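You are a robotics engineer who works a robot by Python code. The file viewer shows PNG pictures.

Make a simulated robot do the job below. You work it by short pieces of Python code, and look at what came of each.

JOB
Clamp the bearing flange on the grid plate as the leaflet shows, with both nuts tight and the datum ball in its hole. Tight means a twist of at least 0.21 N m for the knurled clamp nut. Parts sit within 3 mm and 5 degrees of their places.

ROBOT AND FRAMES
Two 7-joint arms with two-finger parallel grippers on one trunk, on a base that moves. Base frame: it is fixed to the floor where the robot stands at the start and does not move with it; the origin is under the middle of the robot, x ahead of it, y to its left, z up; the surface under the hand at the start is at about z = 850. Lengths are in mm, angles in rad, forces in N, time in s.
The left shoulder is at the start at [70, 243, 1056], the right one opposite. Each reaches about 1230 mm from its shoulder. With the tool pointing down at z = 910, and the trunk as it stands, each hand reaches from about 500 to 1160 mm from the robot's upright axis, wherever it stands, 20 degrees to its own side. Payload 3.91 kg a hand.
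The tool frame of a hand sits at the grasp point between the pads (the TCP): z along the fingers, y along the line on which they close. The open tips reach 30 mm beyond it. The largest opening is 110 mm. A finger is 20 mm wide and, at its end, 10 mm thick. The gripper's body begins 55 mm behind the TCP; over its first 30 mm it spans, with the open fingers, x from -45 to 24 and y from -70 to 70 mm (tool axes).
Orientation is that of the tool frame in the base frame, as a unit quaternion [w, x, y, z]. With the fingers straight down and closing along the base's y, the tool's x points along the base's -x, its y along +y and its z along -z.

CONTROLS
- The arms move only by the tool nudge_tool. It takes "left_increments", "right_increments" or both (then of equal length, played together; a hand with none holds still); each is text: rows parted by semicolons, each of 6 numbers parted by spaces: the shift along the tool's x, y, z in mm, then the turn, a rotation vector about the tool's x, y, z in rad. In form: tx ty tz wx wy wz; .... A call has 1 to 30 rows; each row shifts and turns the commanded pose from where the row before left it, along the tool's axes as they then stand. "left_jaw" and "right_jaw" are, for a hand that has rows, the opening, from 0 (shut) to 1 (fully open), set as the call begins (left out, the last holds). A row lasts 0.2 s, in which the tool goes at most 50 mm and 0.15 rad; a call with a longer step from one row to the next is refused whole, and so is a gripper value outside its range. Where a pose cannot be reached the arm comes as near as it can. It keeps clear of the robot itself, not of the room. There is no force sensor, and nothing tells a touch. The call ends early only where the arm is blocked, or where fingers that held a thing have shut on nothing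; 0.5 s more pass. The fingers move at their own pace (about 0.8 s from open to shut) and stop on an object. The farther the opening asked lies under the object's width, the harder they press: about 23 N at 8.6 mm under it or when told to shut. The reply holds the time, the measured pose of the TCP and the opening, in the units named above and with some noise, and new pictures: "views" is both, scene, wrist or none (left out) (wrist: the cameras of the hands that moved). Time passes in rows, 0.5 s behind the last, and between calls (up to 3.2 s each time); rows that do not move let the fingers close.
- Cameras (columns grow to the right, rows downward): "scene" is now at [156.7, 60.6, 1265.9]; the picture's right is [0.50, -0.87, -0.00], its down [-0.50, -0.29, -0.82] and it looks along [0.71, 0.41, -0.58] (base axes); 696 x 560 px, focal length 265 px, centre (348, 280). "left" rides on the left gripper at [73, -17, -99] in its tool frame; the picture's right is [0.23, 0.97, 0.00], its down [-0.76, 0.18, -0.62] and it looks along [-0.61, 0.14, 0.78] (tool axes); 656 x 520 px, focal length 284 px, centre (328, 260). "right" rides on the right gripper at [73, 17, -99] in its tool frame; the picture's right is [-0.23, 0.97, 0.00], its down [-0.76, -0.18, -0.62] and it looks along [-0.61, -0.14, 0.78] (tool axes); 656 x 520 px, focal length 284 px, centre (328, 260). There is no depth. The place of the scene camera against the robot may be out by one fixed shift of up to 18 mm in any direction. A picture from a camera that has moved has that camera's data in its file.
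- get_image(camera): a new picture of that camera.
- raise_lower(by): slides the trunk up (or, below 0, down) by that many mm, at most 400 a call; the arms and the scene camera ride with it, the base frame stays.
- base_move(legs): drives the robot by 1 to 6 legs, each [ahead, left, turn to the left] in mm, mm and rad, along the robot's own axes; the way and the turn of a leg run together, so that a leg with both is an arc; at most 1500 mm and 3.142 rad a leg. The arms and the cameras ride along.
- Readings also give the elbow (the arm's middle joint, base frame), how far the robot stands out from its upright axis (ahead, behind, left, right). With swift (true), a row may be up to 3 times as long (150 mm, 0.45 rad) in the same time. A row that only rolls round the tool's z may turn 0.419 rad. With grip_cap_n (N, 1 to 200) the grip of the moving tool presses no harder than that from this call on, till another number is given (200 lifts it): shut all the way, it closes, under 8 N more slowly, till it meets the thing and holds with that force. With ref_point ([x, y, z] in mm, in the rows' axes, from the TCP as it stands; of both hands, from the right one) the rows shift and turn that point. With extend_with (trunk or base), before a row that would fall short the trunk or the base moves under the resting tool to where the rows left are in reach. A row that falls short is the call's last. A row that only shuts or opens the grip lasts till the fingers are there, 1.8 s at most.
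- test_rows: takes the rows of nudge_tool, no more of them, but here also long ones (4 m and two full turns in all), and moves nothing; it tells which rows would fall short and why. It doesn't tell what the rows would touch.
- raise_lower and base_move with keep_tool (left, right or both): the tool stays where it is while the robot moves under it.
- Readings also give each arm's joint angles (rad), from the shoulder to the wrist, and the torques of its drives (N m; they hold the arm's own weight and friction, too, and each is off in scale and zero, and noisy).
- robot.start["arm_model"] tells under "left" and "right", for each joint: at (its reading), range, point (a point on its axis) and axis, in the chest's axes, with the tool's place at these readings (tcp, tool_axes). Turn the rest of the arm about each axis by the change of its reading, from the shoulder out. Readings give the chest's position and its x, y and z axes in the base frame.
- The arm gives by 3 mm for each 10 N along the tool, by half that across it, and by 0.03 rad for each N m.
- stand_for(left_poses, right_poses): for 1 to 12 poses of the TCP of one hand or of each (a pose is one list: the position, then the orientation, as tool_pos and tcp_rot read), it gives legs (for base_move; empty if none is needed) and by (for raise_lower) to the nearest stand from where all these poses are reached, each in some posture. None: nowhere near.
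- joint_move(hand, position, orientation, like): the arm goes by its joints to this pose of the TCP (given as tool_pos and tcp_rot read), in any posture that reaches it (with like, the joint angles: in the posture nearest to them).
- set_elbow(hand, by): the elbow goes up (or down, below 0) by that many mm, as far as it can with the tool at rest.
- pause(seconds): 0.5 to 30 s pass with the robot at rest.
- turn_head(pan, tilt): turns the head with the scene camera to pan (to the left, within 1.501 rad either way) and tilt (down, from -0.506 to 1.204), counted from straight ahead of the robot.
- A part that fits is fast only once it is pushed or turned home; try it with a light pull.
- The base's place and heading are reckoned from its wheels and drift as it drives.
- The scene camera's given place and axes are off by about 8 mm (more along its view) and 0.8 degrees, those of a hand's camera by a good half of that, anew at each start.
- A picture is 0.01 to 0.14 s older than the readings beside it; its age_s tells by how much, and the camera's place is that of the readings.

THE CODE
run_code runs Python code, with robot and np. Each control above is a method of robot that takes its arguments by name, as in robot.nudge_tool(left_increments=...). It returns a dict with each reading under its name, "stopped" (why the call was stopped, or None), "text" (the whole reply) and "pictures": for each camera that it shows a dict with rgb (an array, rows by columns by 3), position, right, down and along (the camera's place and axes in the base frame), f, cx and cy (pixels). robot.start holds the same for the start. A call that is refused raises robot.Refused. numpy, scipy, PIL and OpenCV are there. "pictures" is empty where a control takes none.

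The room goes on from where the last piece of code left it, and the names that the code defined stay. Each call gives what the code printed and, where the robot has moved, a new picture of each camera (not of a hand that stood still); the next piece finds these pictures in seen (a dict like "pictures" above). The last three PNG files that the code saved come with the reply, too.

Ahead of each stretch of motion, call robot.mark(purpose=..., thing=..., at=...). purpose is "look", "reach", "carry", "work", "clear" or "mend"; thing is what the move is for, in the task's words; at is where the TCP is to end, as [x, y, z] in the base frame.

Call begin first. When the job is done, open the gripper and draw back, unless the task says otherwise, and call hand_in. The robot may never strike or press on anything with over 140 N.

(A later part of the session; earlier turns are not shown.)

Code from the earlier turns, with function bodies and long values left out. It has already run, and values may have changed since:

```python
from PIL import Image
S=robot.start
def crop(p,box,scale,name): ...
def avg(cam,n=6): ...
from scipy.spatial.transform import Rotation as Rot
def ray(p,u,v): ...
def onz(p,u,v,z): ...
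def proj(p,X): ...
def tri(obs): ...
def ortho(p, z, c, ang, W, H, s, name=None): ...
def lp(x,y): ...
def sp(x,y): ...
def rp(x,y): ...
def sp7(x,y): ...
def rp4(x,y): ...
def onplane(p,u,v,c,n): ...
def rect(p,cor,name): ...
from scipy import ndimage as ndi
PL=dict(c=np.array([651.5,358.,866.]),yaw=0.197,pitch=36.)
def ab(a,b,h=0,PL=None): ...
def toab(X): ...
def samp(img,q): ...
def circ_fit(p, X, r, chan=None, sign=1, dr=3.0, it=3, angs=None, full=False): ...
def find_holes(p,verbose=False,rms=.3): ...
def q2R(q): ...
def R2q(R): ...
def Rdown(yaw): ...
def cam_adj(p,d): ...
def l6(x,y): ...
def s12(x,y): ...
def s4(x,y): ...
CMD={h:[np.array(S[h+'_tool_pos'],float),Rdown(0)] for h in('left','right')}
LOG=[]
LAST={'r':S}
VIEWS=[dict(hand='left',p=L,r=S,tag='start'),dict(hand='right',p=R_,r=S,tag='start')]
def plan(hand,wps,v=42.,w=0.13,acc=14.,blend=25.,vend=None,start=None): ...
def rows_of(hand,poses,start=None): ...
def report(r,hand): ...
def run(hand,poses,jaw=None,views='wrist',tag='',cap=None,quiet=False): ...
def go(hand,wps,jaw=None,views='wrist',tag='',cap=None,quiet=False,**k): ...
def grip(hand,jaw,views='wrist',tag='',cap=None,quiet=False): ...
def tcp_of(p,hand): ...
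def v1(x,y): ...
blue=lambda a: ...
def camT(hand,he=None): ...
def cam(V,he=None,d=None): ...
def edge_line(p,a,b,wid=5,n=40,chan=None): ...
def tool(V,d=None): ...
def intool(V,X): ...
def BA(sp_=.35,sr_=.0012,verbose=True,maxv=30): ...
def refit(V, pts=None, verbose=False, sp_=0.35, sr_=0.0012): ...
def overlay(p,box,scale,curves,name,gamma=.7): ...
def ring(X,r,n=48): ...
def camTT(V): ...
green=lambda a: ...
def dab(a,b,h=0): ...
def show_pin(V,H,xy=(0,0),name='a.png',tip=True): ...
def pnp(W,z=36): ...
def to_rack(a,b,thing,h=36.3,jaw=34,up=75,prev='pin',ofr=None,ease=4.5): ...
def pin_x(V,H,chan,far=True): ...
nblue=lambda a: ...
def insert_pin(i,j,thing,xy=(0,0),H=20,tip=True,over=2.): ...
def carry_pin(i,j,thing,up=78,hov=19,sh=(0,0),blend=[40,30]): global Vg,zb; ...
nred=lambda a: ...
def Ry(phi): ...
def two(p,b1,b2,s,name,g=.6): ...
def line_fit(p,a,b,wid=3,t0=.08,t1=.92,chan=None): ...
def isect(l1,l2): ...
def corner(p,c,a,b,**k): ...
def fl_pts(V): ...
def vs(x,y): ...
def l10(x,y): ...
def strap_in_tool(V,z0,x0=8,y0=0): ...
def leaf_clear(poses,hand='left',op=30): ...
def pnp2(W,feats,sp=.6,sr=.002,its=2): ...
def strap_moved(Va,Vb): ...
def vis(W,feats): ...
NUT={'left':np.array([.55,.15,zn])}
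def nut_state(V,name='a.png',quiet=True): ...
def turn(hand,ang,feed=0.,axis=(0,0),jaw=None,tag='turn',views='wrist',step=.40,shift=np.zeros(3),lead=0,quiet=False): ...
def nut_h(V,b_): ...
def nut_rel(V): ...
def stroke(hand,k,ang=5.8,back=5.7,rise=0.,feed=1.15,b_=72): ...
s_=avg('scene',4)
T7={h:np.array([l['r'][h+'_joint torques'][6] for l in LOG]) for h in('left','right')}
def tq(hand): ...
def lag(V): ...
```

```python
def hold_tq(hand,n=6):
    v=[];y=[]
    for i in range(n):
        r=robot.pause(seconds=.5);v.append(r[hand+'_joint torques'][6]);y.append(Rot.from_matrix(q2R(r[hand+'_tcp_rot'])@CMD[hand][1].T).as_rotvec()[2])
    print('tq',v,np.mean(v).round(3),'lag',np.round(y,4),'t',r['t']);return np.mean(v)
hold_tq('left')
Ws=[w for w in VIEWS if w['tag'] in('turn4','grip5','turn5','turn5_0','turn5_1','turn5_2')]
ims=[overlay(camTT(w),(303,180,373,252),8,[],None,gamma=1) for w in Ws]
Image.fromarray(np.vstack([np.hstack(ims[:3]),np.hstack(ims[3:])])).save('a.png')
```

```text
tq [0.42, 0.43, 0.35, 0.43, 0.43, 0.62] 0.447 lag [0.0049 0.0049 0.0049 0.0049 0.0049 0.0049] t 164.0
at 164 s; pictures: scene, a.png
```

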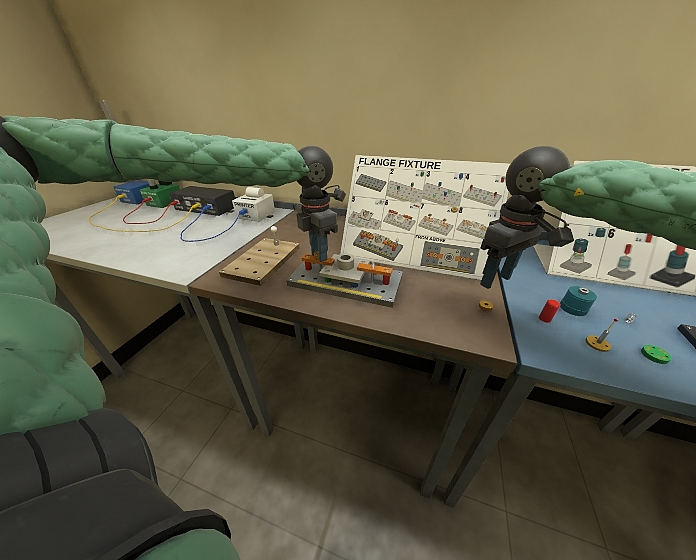

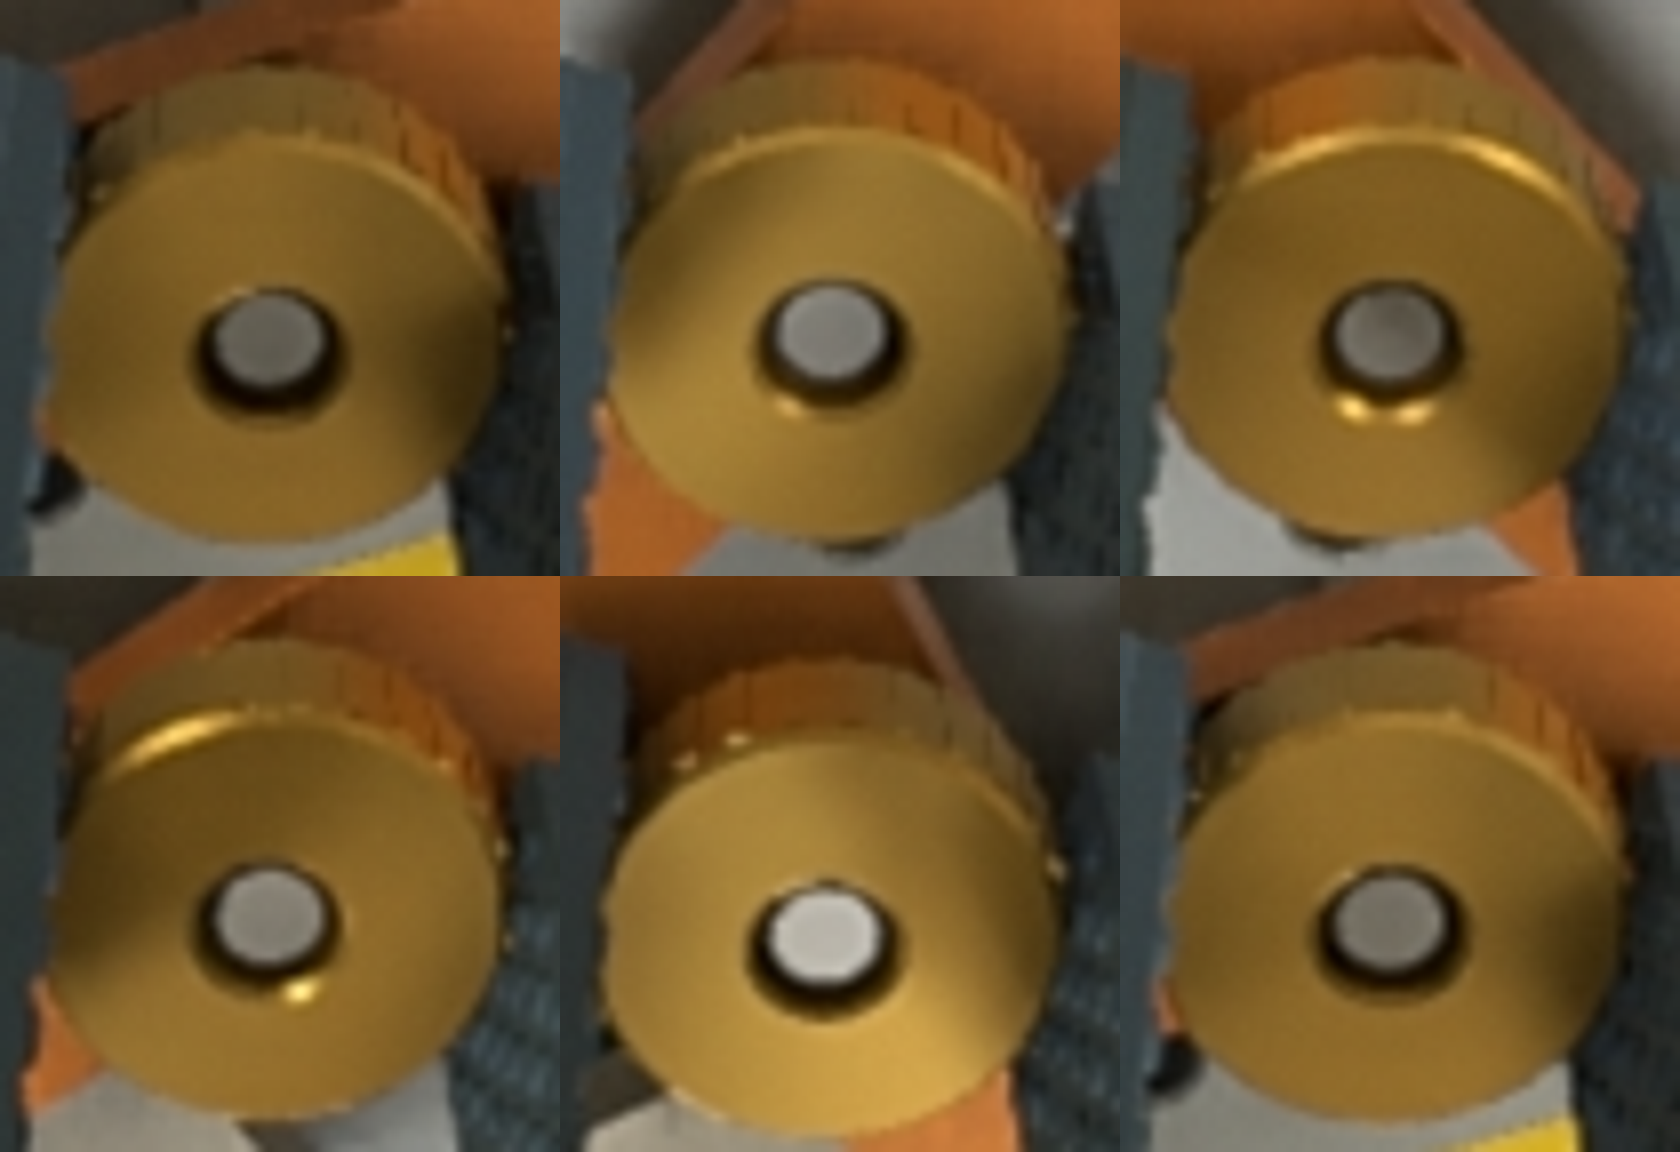

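```python
robot.mark(purpose='work',thing='left knurled clamp nut: tighten',at=list(ab(0,72,75)))
def unwrap(V,n=4):
    p=avg(V['hand'],n) if n else V['p'];cT=camT(V['hand']);cT['rgb']=p['rgb']
    f=circ_fit(cT,NUT[V['hand']],3,sign=-1,dr=1.5,it=4,chan=lambda a:a[...,2])
    th=np.linspace(-1.3,1.3,521)+(-.27 if V['hand']=='left' else .25);zz=np.linspace(-1,10,45)
    X=f['X']+np.stack(np.broadcast_arrays(14*np.cos(th)[None],14*np.sin(th)[None],zz[:,None]),-1)
    g=samp(p['rgb'].astype(float).mean(2),proj(cT,X));g=g/ndi.gaussian_filter1d(g,20,axis=1)
    return np.clip(128+(g-1)*700,0,255).astype(np.uint8)
U=[unwrap(VIEWS[-1])];tv=[]
for k in range(5):
    r=turn('left',.02,tag='tight%d'%k,quiet=True);V=VIEWS[-1];nut_state(V,None);tv.append(tq('left'));U.append(unwrap(V))
print(tv,np.mean(tv))
Image.fromarray(np.vstack(U)).resize((1563,45*len(U)*3)).save('a.png')
```

```text
pnp2 4 [ 0.1275  0.2174 -0.5887  0.0009  0.0004  0.0016] [-0.49 72.36 74.43] cmd-true [ 2.08  1.36 -1.37] [ 0.0014 -0.0002  0.0083]
  nut bottom [-0.47 72.41 39.8 ] hole in tool [-0.08  0.38 19.63] 4.45 0.15
  pnp2 3 [-0.0397  0.2522 -0.535   0.0011  0.      0.0015] [-0.6  72.39 74.58] cmd-true [ 2.19  1.36 -1.52] [0.0027 0.0007 0.0066]
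  nut bottom [-0.61 72.49 39.95] hole in tool [ 0.18  0.37 19.63] 4.46 0.09
  pnp2 3 [ 0.4171  0.1252 -0.567   0.001  -0.0003  0.0014] [-0.45 72.4  74.47] cmd-true [ 2.05  1.32 -1.41] [0.0013 0.001  0.0059]
  nut bottom [-0.47 72.45 39.84] hole in tool [-0.06  0.41 19.63] 4.47 0.1
  pnp2 3 [-0.1105 -0.0725 -0.015   0.0009  0.0001  0.0016] [-0.54 72.42 74.33] cmd-true [ 2.14  1.32 -1.27] [0.0027 0.0005 0.0047]
  nut bottom [-0.54 72.51 39.7 ] hole in tool [-0.    0.37 19.63] 4.47 0.1
  pnp2 3 [-0.2277 -0.0379 -0.4451  0.0006  0.0002  0.0008] [-0.17 72.38 74.42] cmd-true [ 1.77  1.29 -1.36] [0.0007 0.004  0.0053]
  nut bottom [-0.31 72.43 39.78] hole in tool [-0.12  0.34 19.63] 4.48 0.12
[0.72, 0.71, 0.44, 0.48, 0.56] 0.582
at 166 s; pictures: scene, left, a.png
```

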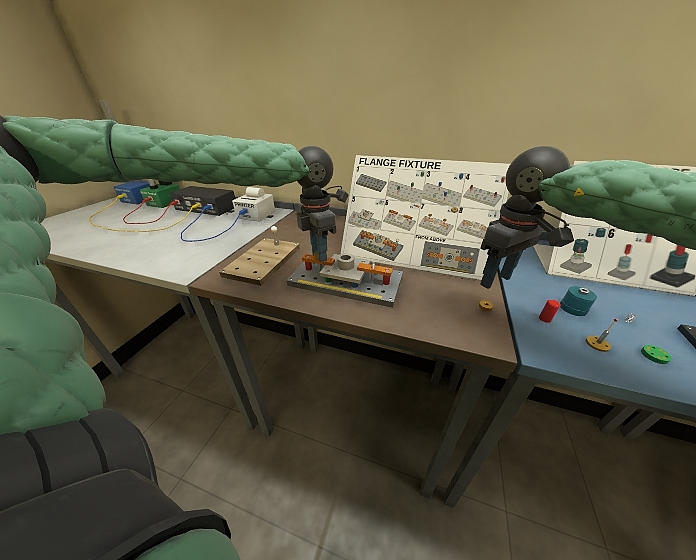

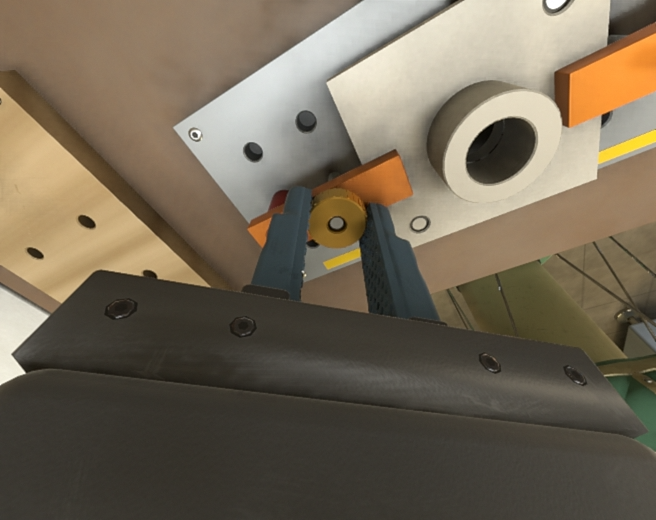

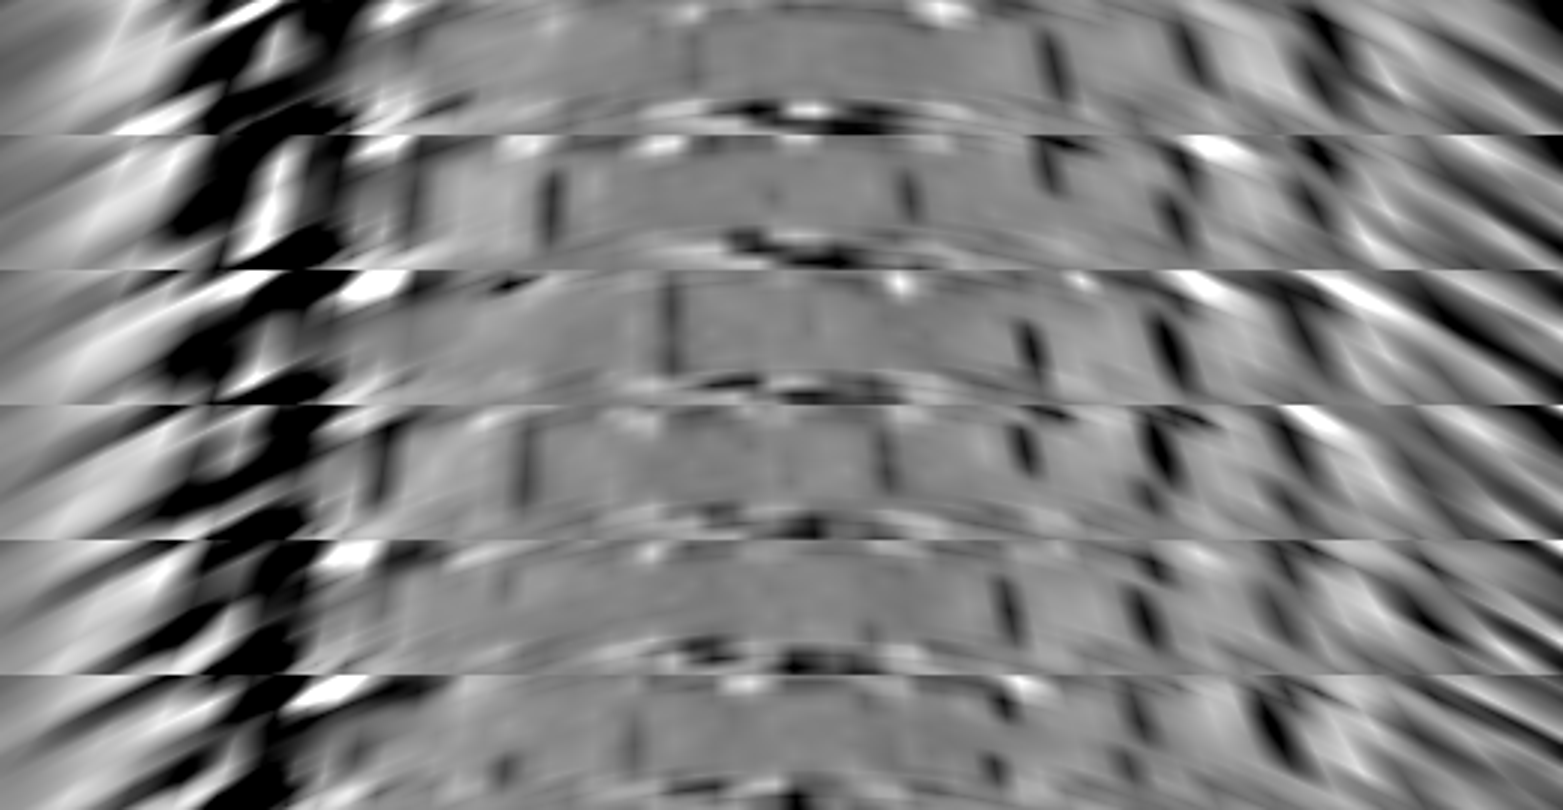

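```python
def slow_turn(hand,ang,n,tag,dz=0):
    p0,R0_=CMD[hand]
    run(hand,[(p0+[0,0,dz*min(1,(k+1)/3)],R0_@Rot.from_rotvec([0,0,ang*(k+1)/n]).as_matrix()) for k in range(n)],tag=tag);V=VIEWS[-1];nut_state(V,None);return V
V=slow_turn('left',.06,10,'slow1',dz=.6);U.append(unwrap(V))
hold_tq('left',4)
Image.fromarray(np.vstack(U[-3:])).resize((1563,45*3*3)).save('a.png')
```

```text
left t 168.3 stop None pos [639.1, 427.1, 941.0] err [-1.6 -1.6  1.2] [0.002 0.001 0.008] open 27.1 
  q [-0.756, 1.948, 0.78, 2.075, 1.796, -1.428, -2.95] tq [30.21, 24.96, 18.44, 2.52, 1.06, -1.06, 0.52]
  pnp2 3 [-0.259  -0.0641 -0.4018  0.0006  0.0002  0.0011] [-0.23 72.2  74.33] cmd-true [ 1.8   1.47 -0.67] [0.0025 0.0013 0.0079]
  nut bottom [-0.26 72.3  39.7 ] hole in tool [-0.25  0.29 19.63] 4.53 0.14
tq [0.54, 0.48, 0.51, 0.53] 0.515 lag [0.0038 0.0018 0.0018 0.0018] t 170.3
at 170 s; pictures: scene, left, a.png
```

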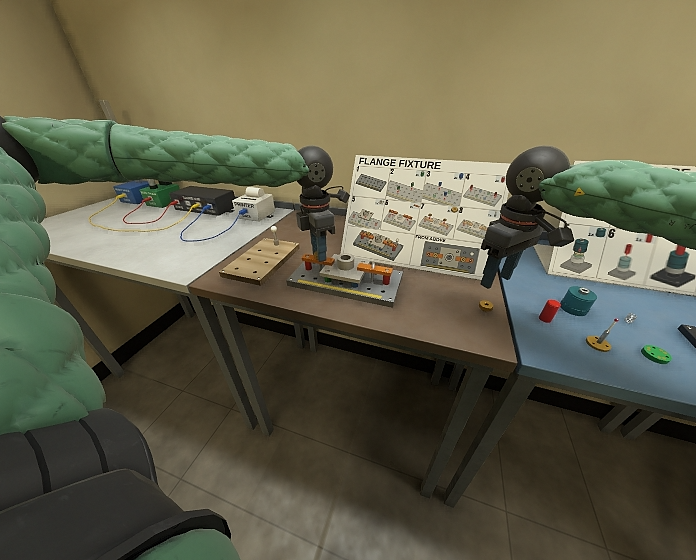

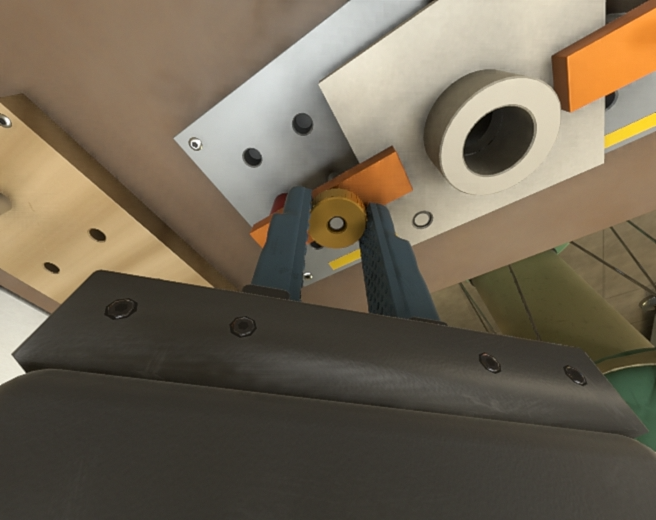

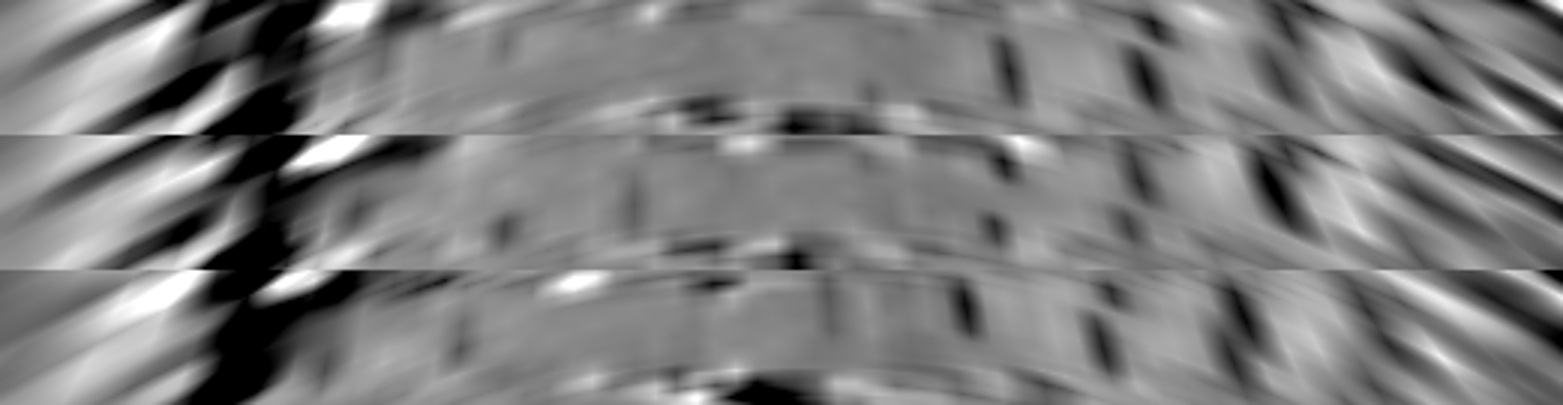

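```python
def jac(hand,r):
    M=S['arm_model'][hand];q=np.array(r[hand+'_joint angles']);pts=np.array(M['point'],float);ax=np.array(M['axis'],float);tcp=np.array(M['tcp'],float)
    for i in range(7):
        Rr=Rot.from_rotvec(ax[i]/np.linalg.norm(ax[i])*(q[i]-M['at'][i])).as_matrix()
        pts[i+1:]=(pts[i+1:]-pts[i])@Rr.T+pts[i];ax[i+1:]=ax[i+1:]@Rr.T;tcp=Rr@(tcp-pts[i])+pts[i]
    return np.array([np.cross(ax[i],tcp+[0,0,-25]-pts[i])/1000 for i in range(7)])
def force(hand,r,base):
    d=np.array(r[hand+'_joint torques'])-base;w=1/np.array([.9,1,.9,1.,.25,.25,.1])
    return np.linalg.lstsq(jac(hand,r)*w[:,None],d*w,rcond=None)[0].round(1)
byt=lambda tg:[l['r'] for l in LOG if l['tag']==tg][-1]
print('blue rest slip',force('left',byt('press b1'),np.array(byt('hover first blue rest')['left_joint torques'])))
base=np.mean([l['r']['left_joint torques'] for l in LOG[-7:]],0);print(base)
robot.mark(purpose='work',thing='left knurled clamp nut: try with a pull',at=list(ab(0,72,76)))
c0,Rc=CMD['left']
r=run('left',[(c0+[0,0,z],Rc) for z in(3,6,8)],tag='pull nut1');V=VIEWS[-1];nut_state(V);nut_h(V,72);print(force('left',r,base))
```

```text
blue rest slip [ -0.3  -0.  -16.9]
[26.73       25.61428571 16.74        2.33        0.81714286 -0.93142857  0.53      ]
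left t 171.3 stop None pos [640.1, 426.1, 945.0] err [-0.6 -2.6 -2.8] [-0.001  0.004 -0.002] open 27.3 
  q [-0.749, 1.948, 0.782, 2.075, 1.803, -1.435, -2.958] tq [36.53, 26.59, 25.56, -0.38, 0.47, -1.14, 0.51]
  pnp2 3 [-0.353   0.2731 -0.1917  0.0008  0.0003  0.0007] [ 0.04 72.19 78.2 ] cmd-true [1.52 1.43 3.46] [-0.0006  0.005  -0.0008]
  nut bottom [-0.13 72.2  43.57] hole in tool [ 1.99 -0.41 19.63] 4.26 0.08
  nut top from hole 55.35
[ 0.   1.8 18. ]
at 171 s; pictures: scene, left, a.png
```

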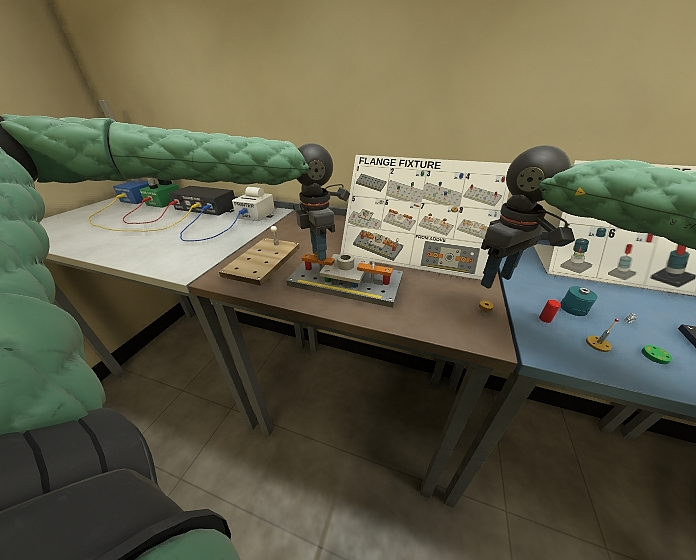

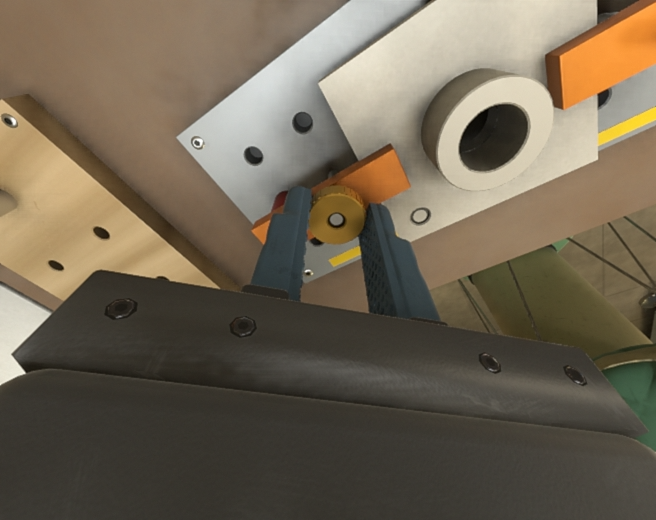

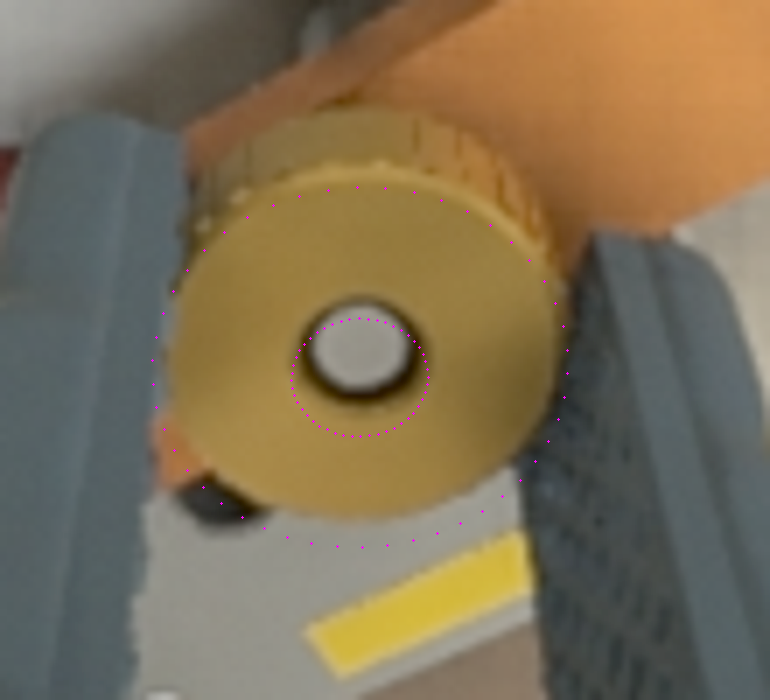

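```python
print([(l['tag'],l['r']['left_opening'],l['r']['left_joint angles'][6]) for l in LOG[-12:]])
c0,Rc=CMD['left']
r=run('left',[(c0+[0,0,.3*(k+1)],Rc) for k in range(10)],tag='pull2 nut1');V=VIEWS[-1];nut_state(V);print(force('left',r,base),r['chest position'],r['chest axes'],byt('slow1')['chest axes'])
```

```text
[('grip5', 27.0, 2.882), ('turn5', 27.0, 1.503), ('turn5_0', 27.0, 0.084), ('turn5_1', 27.2, -1.356), ('turn5_2', 26.9, -2.789), ('tight0', 26.9, -2.81), ('tight1', 27.1, -2.831), ('tight2', 27.1, -2.852), ('tight3', 27.1, -2.873), ('tight4', 27.1, -2.894), ('slow1', 27.1, -2.95), ('pull nut1', 27.3, -2.958)]
left t 173.4 stop None pos [638.6, 428.5, 947.2] err [-2.1 -0.2 -3.6] [-0.001  0.002 -0.002] open 26.7 
  q [-0.745, 1.95, 0.782, 2.073, 1.808, -1.436, -2.96] tq [35.1, 27.54, 23.91, -2.33, 0.02, -1.16, 0.68]
  pnp2 3 [-0.042  -0.3018 -0.3117  0.0003  0.0001  0.0007] [ 0.18 72.05 81.14] cmd-true [1.37 1.53 3.52] [-0.0013  0.0033 -0.0003]
  nut bottom [ 0.06 72.03 46.51] hole in tool [ 3.09 -0.87 19.63] 4.24 0.09
[ 2.   3.4 15.3] [9.9, 3.5, 1055.5] [[1.0, -0.0001, -0.0097], [0.0001, 1.0, -0.0033], [0.0097, 0.0033, 0.9999]] [[1.0, 0.0001, -0.0088], [-0.0001, 1.0, -0.0029], [0.0088, 0.0029, 1.0]]
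at 173 s; pictures: scene, a.png
```

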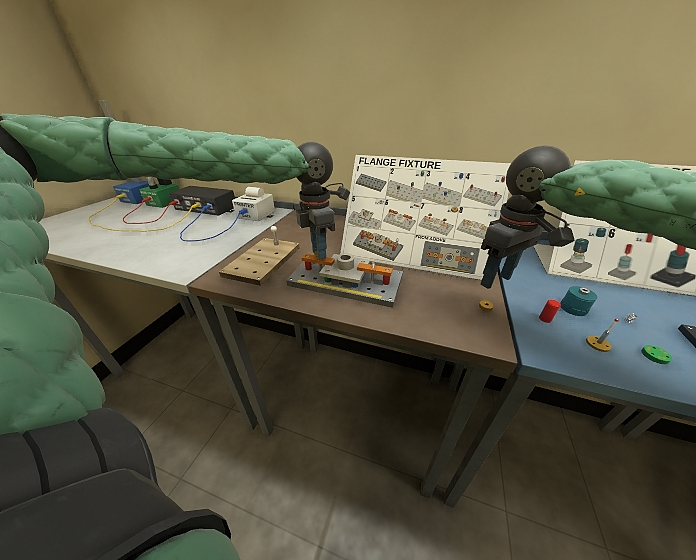

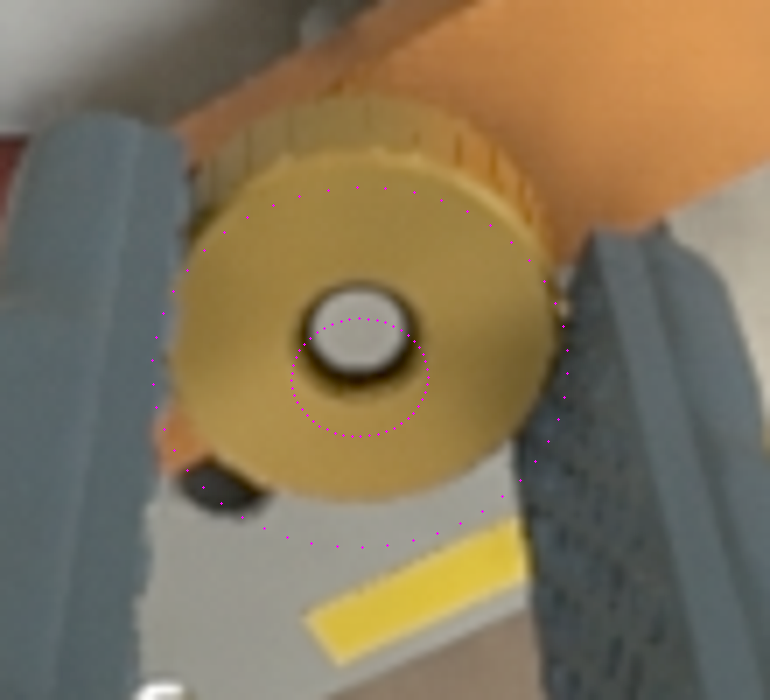

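```python
def knurl(V,n=3,p=None):
    h=V['hand'];b_=72 if h=='left' else -72
    c_=cam(V)
    if n: V['p']=dict(V['p'],rgb=avg(h,n)['rgb']);c_=cam(V)
    X0=ab(0,b_,55);u=c_['position']-X0;a0=np.arctan2(u[1],u[0])
    th=a0+np.linspace(-.8,.8,321);zz=np.linspace(-.5,-8.5,33)
    X=X0+np.stack(np.broadcast_arrays(13.9*np.cos(th)[None],13.9*np.sin(th)[None],zz[:,None]),-1)
    g=samp(c_['rgb'].astype(float).mean(2),proj(c_,X));g=g/ndi.median_filter(g,(1,31))-1
    s=np.clip(-g[7:27].mean(0),0,.08)*np.hanning(321)**.3
    V['kn']=(th,s);V['knim']=np.clip(128+g*700,0,255).astype(np.uint8)
    return {N:(round(float(np.abs((s*np.exp(1j*N*th)).sum())/s.sum()),2),round(float(np.angle((s*np.exp(1j*N*th)).sum())/N),3)) for N in(26,28,29,30,32)}
for w in VIEWS[-13:]: print(w['tag'],knurl(w,0))
robot.mark(purpose='work',thing='left knurled clamp nut: tighten under fingertip pressure',at=list(ab(0,72,85.5)))
turn('left',-.9,feed=-4.5,jaw=33,lead=2,tag='up nut1');V=VIEWS[-1];nut_state(V);print(knurl(V))
```

```text
grip5 {26: (0.44, -0.011), 28: (0.31, -0.111), 29: (0.42, 0.06), 30: (0.56, 0.02), 32: (0.69, -0.042)}
turn5 {26: (0.44, -0.004), 28: (0.71, 0.045), 29: (0.73, -0.036), 30: (0.66, 0.097), 32: (0.36, -0.061)}
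turn5_0 {26: (0.77, 0.036), 28: (0.85, -0.02), 29: (0.8, 0.064), 30: (0.7, -0.068), 32: (0.55, 0.08)}
turn5_1 {26: (0.07, 0.112), 28: (0.59, 0.07), 29: (0.77, -0.105), 30: (0.8, -0.06), 32: (0.48, 0.024)}
turn5_2 {26: (0.72, -0.099), 28: (0.68, 0.082), 29: (0.72, 0.055), 30: (0.74, 0.033), 32: (0.59, -0.004)}
tight0 {26: (0.28, -0.1), 28: (0.5, 0.061), 29: (0.67, 0.044), 30: (0.73, 0.033), 32: (0.47, 0.021)}
tight1 {26: (0.32, -0.106), 28: (0.56, 0.057), 29: (0.71, 0.035), 30: (0.79, 0.018), 32: (0.67, -0.011)}
tight2 {26: (0.41, -0.118), 28: (0.66, 0.057), 29: (0.77, 0.04), 30: (0.74, 0.026), 32: (0.36, 0.002)}
tight3 {26: (0.8, -0.111), 28: (0.77, 0.074), 29: (0.73, 0.047), 30: (0.71, 0.022), 32: (0.64, -0.021)}
tight4 {26: (0.33, -0.119), 28: (0.66, 0.062), 29: (0.74, 0.041), 30: (0.72, 0.023), 32: (0.48, -0.012)}
slow1 {26: (0.62, -0.116), 28: (0.74, 0.065), 29: (0.72, 0.042), 30: (0.63, 0.019), 32: (0.4, -0.031)}
pull nut1 {26: (0.46, -0.102), 28: (0.68, 0.065), 29: (0.79, 0.044), 30: (0.76, 0.027), 32: (0.38, -0.011)}
pull2 nut1 {26: (0.05, 0.087), 28: (0.66, 0.046), 29: (0.79, 0.034), 30: (0.74, 0.024), 32: (0.29, 0.015)}
left t 175.3 stop None pos [639.9, 427.0, 956.6] err [-0.8 -1.7  1.3] [-0.002  0.002  0.001] open 33.2 
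  q [-0.698, 1.963, 0.737, 2.07, 1.827, -1.422, -2.066] tq [27.67, 27.62, 17.49, 1.28, 0.85, -0.99, 0.64]
  pnp2 5 [-0.0789  0.3131 -0.4364 -0.0011 -0.0001  0.0005] [ 0.12 72.21 90.25] cmd-true [ 1.45  1.39 -1.09] [-0.0038  0.0013  0.0022]
  nut bottom [ 0.05 72.08 55.62] hole in tool [ 2.9  -0.35 19.63] 3.61 0.78
{26: (0.67, 0.062), 28: (0.74, 0.062), 29: (0.79, 0.069), 30: (0.72, 0.077), 32: (0.46, 0.08)}
at 175 s; pictures: scene, left, a.png
```

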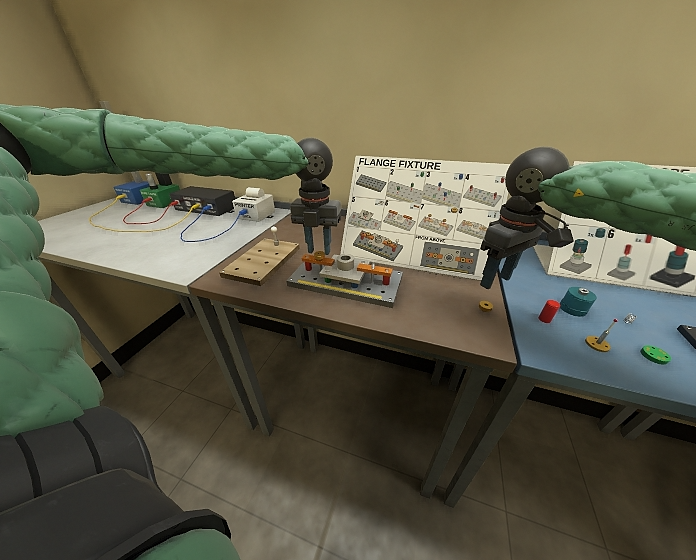

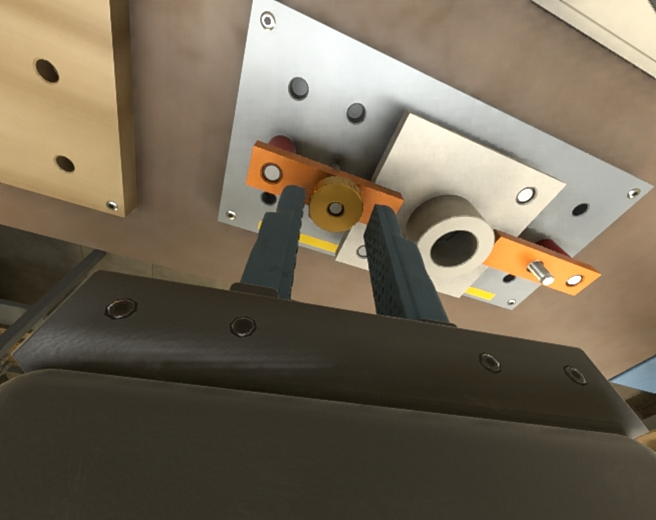

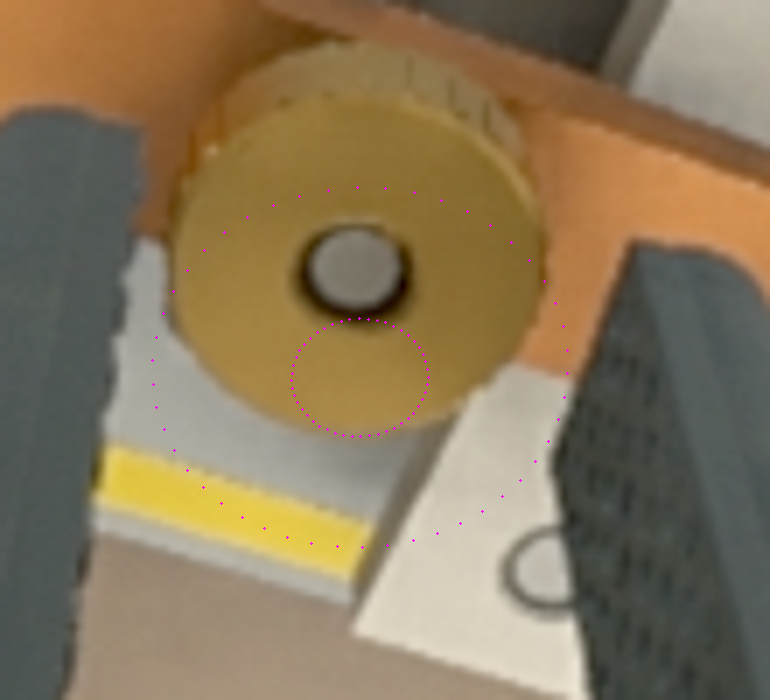

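```python
c0,Rc=CMD['left'];base=np.array(LAST['r']['left_joint torques']);c0=c0+dab(-.1,-.15)
r=run('left',[(c0+[0,0,z],Rc) for z in(0,0,-2,-4,-6,-8.5,-11,-13.5,-16)],jaw=18,tag='thumb1');V=VIEWS[-1];nut_state(V);print(knurl(V),force('left',r,base))
```

```text
left t 177.7 stop None pos [639.3, 427.6, 953.9] err [-1.4 -0.9 14.6] [ 0.004 -0.001 -0.001] open 18.1 
  q [-0.716, 1.965, 0.745, 2.066, 1.819, -1.421, -2.068] tq [12.18, 23.64, 4.29, 4.48, 0.49, -0.1, 0.62]
  pnp2 5 [-0.3127 -0.2241 -0.433  -0.0019  0.      0.0008] [-0.24 71.57 87.11] cmd-true [  1.61   1.92 -13.95] [ 0.0014 -0.0006  0.0004]
  nut bottom [-0.21 71.61 52.47] hole in tool [ 1.24 -0.42 19.63] 4.4 0.88
{26: (0.39, 0.07), 28: (0.56, 0.06), 29: (0.63, 0.069), 30: (0.58, 0.079), 32: (0.18, 0.087)} [  4.2  -1.2 -29.2]
at 178 s; pictures: scene, left, a.png
```

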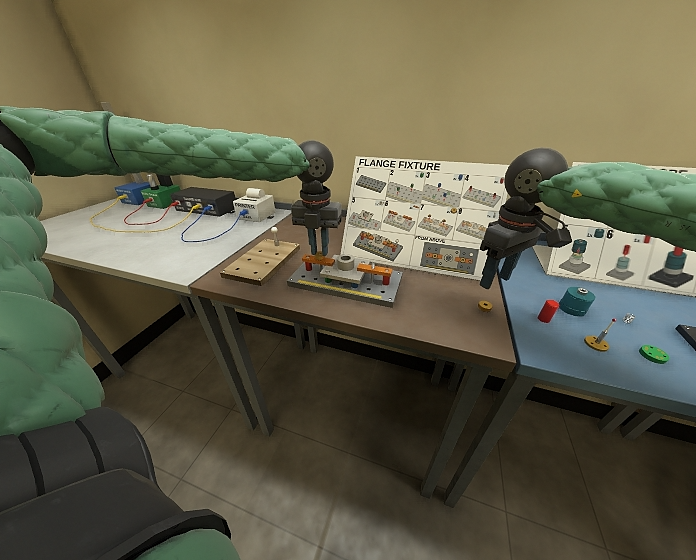

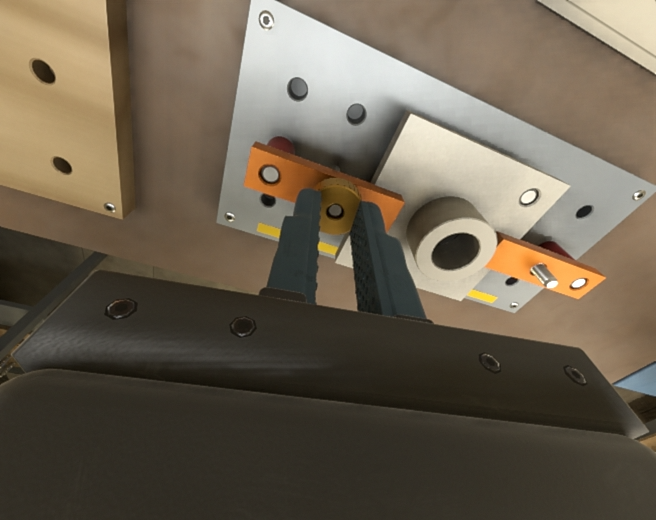

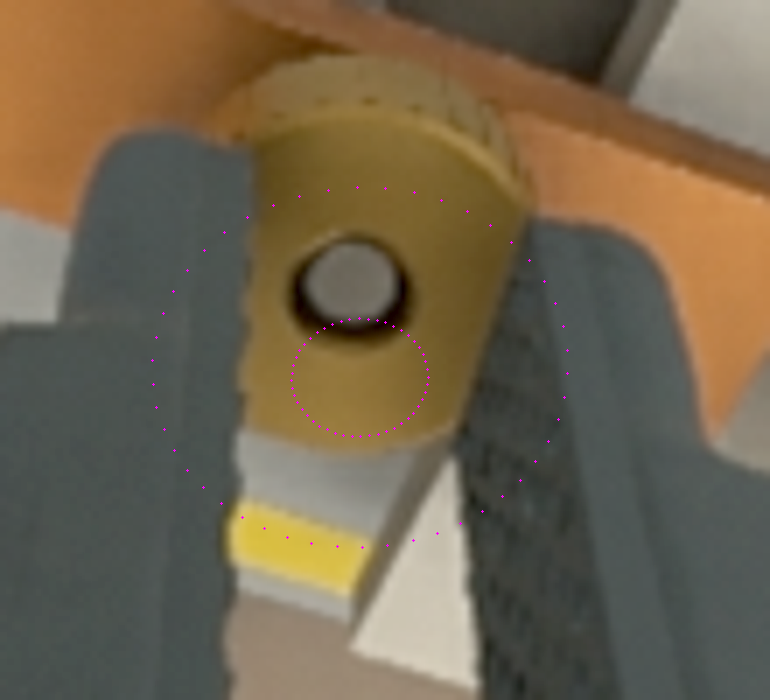

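```python
def thumb(hand,dz,ang,n,tag):
    p0,R0_=CMD[hand];m=int(np.ceil(abs(dz)/2.5));poses=[(p0+[0,0,-dz*(k+1)/m],R0_) for k in range(m)]
    poses+=[(p0+[0,0,-dz],R0_@Rot.from_rotvec([0,0,ang*(k+1)/n]).as_matrix()) for k in range(n)]
    r=run(hand,poses,tag=tag);V=VIEWS[-1];nut_state(V);print('knurl',knurl(V)[28],'force',force(hand,r,base));return V
V=thumb('left',6,.1,4,'thumb2')
Image.fromarray(np.vstack([w['knim'] for w in VIEWS[-3:]])).resize((1284,33*3*4)).save('b.png')
```

```text
left t 179.4 stop None pos [639.3, 427.5, 953.9] err [-1.4 -1.  20.6] [ 0.006 -0.001  0.016] open 18.1 
  q [-0.719, 1.969, 0.745, 2.061, 1.819, -1.421, -2.152] tq [2.85, 22.0, -3.32, 6.03, 0.41, 0.77, 0.01]
  pnp2 4 [-0.2338 -0.1789 -0.4323 -0.0014  0.0002  0.0017] [-0.3  71.53 87.11] cmd-true [  1.66   1.97 -19.95] [ 0.0044 -0.0005  0.0183]
  nut bottom [-0.26 71.68 52.47] hole in tool [ 1.28 -0.12 19.63] 4.16 0.84
knurl (0.64, 0.005) force [  7.7  -3.1 -46.7]
at 179 s; pictures: scene, left, a.png, b.png
```

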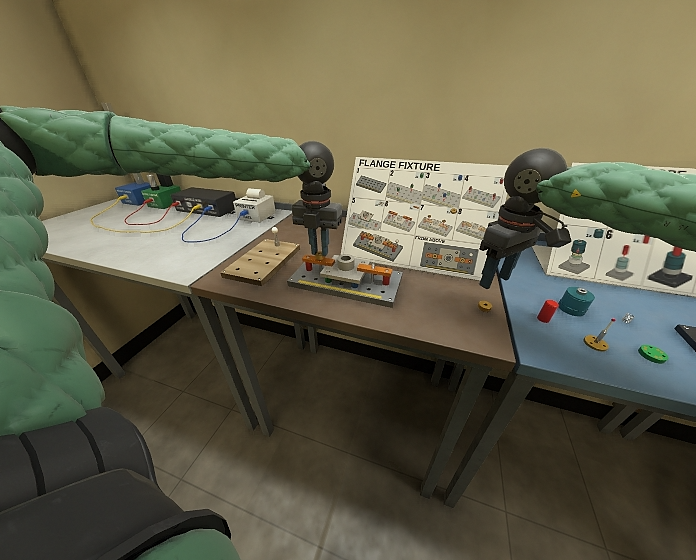

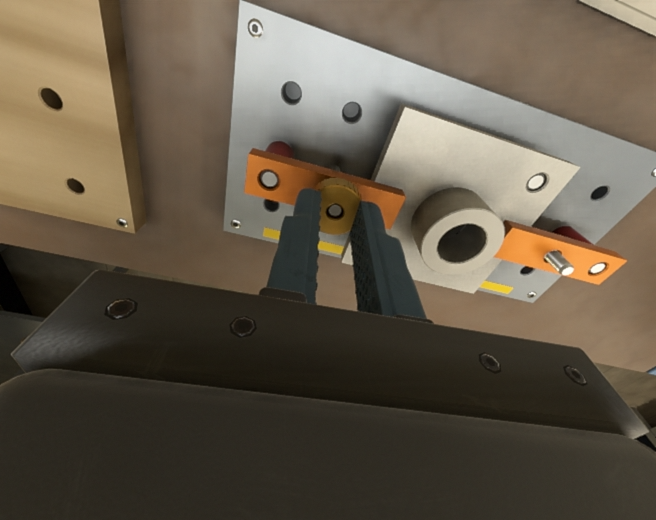

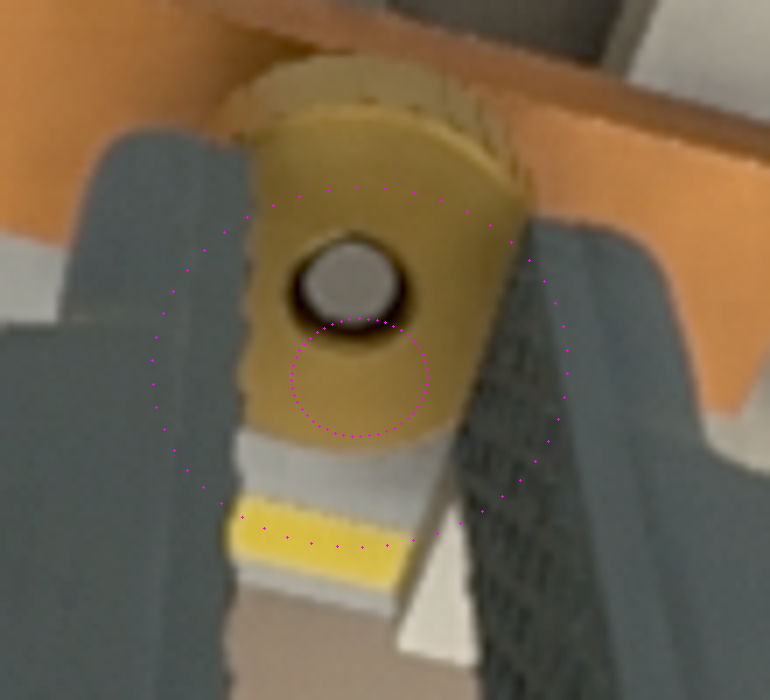

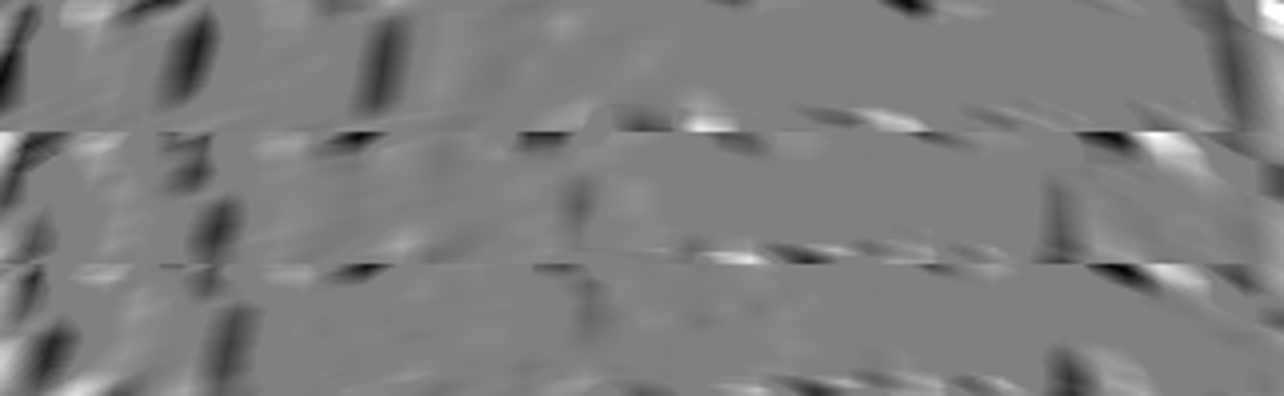

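```python
robot.mark(purpose='clear',thing='left knurled clamp nut',at=list(ab(0,72,95)))
c0,Rc=CMD['left']
go('left',[(c0+[0,0,26],None)],v=8,acc=6,tag='off nut1');V=VIEWS[-1];nut_state(V);print(knurl(V));NUT['left']=np.array([0,0,toab(tool(V)[0])[2]-55.5]);nut_h(V,72)
Image.fromarray(np.vstack([w['knim'] for w in VIEWS[-4:]])).resize((1284,33*4*4)).save('b.png')
ph=np.arctan2(-Rc[1,0],-Rc[0,0])-PL['yaw'];print(ph)
W1=[w for w in VIEWS if w['tag']=='hover first blue rest'][0]
Xb=tri([(cam(VIEWS[0]),*l6(364,1057)[1:]),(cam(W1),648.5,385)]);print(toab(Xb[0]),Xb[1])
cv=[ring(ab(100,270,h),rr,24) for h,rr in((.7,8),(12.7,8),(54.7,10))]
Image.fromarray(np.hstack([overlay(cam(W1),(566,305,656,415),8,cv,None),overlay(cam(VIEWS[0]),(295,180,340,235),16,cv,None)])).save('c.png')
```

```text
left t 180.9 stop None pos [639.6, 428.0, 960.4] err [-1.1 -0.5  1.1] [0.004 0.002 0.004] open 18.0 
  q [-0.698, 1.967, 0.745, 2.068, 1.831, -1.433, -2.162] tq [27.36, 27.42, 17.94, 1.08, 0.8, -0.8, 0.68]
  pnp2 6 [-0.1324 -0.167  -0.4833 -0.0023 -0.0009  0.0002] [-0.07 71.54 94.19] cmd-true [ 1.43  1.92 -1.03] [0.0011 0.0017 0.0038]
  nut bottom [-0.11 71.59 59.56] hole in tool [-2.4   0.08 19.63] 6.21 0.61
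{26: (0.51, -0.002), 28: (0.77, -0.003), 29: (0.8, 0.006), 30: (0.67, 0.016), 32: (0.18, 0.009)}
  nut top from hole 55.27
-3.109999999999999
[101.30236285 269.65775761  52.44340176] [array([-0.05,  0.18]), array([ 0.21, -0.33])]
at 181 s; pictures: scene, left, a.png, b.png, c.png
```

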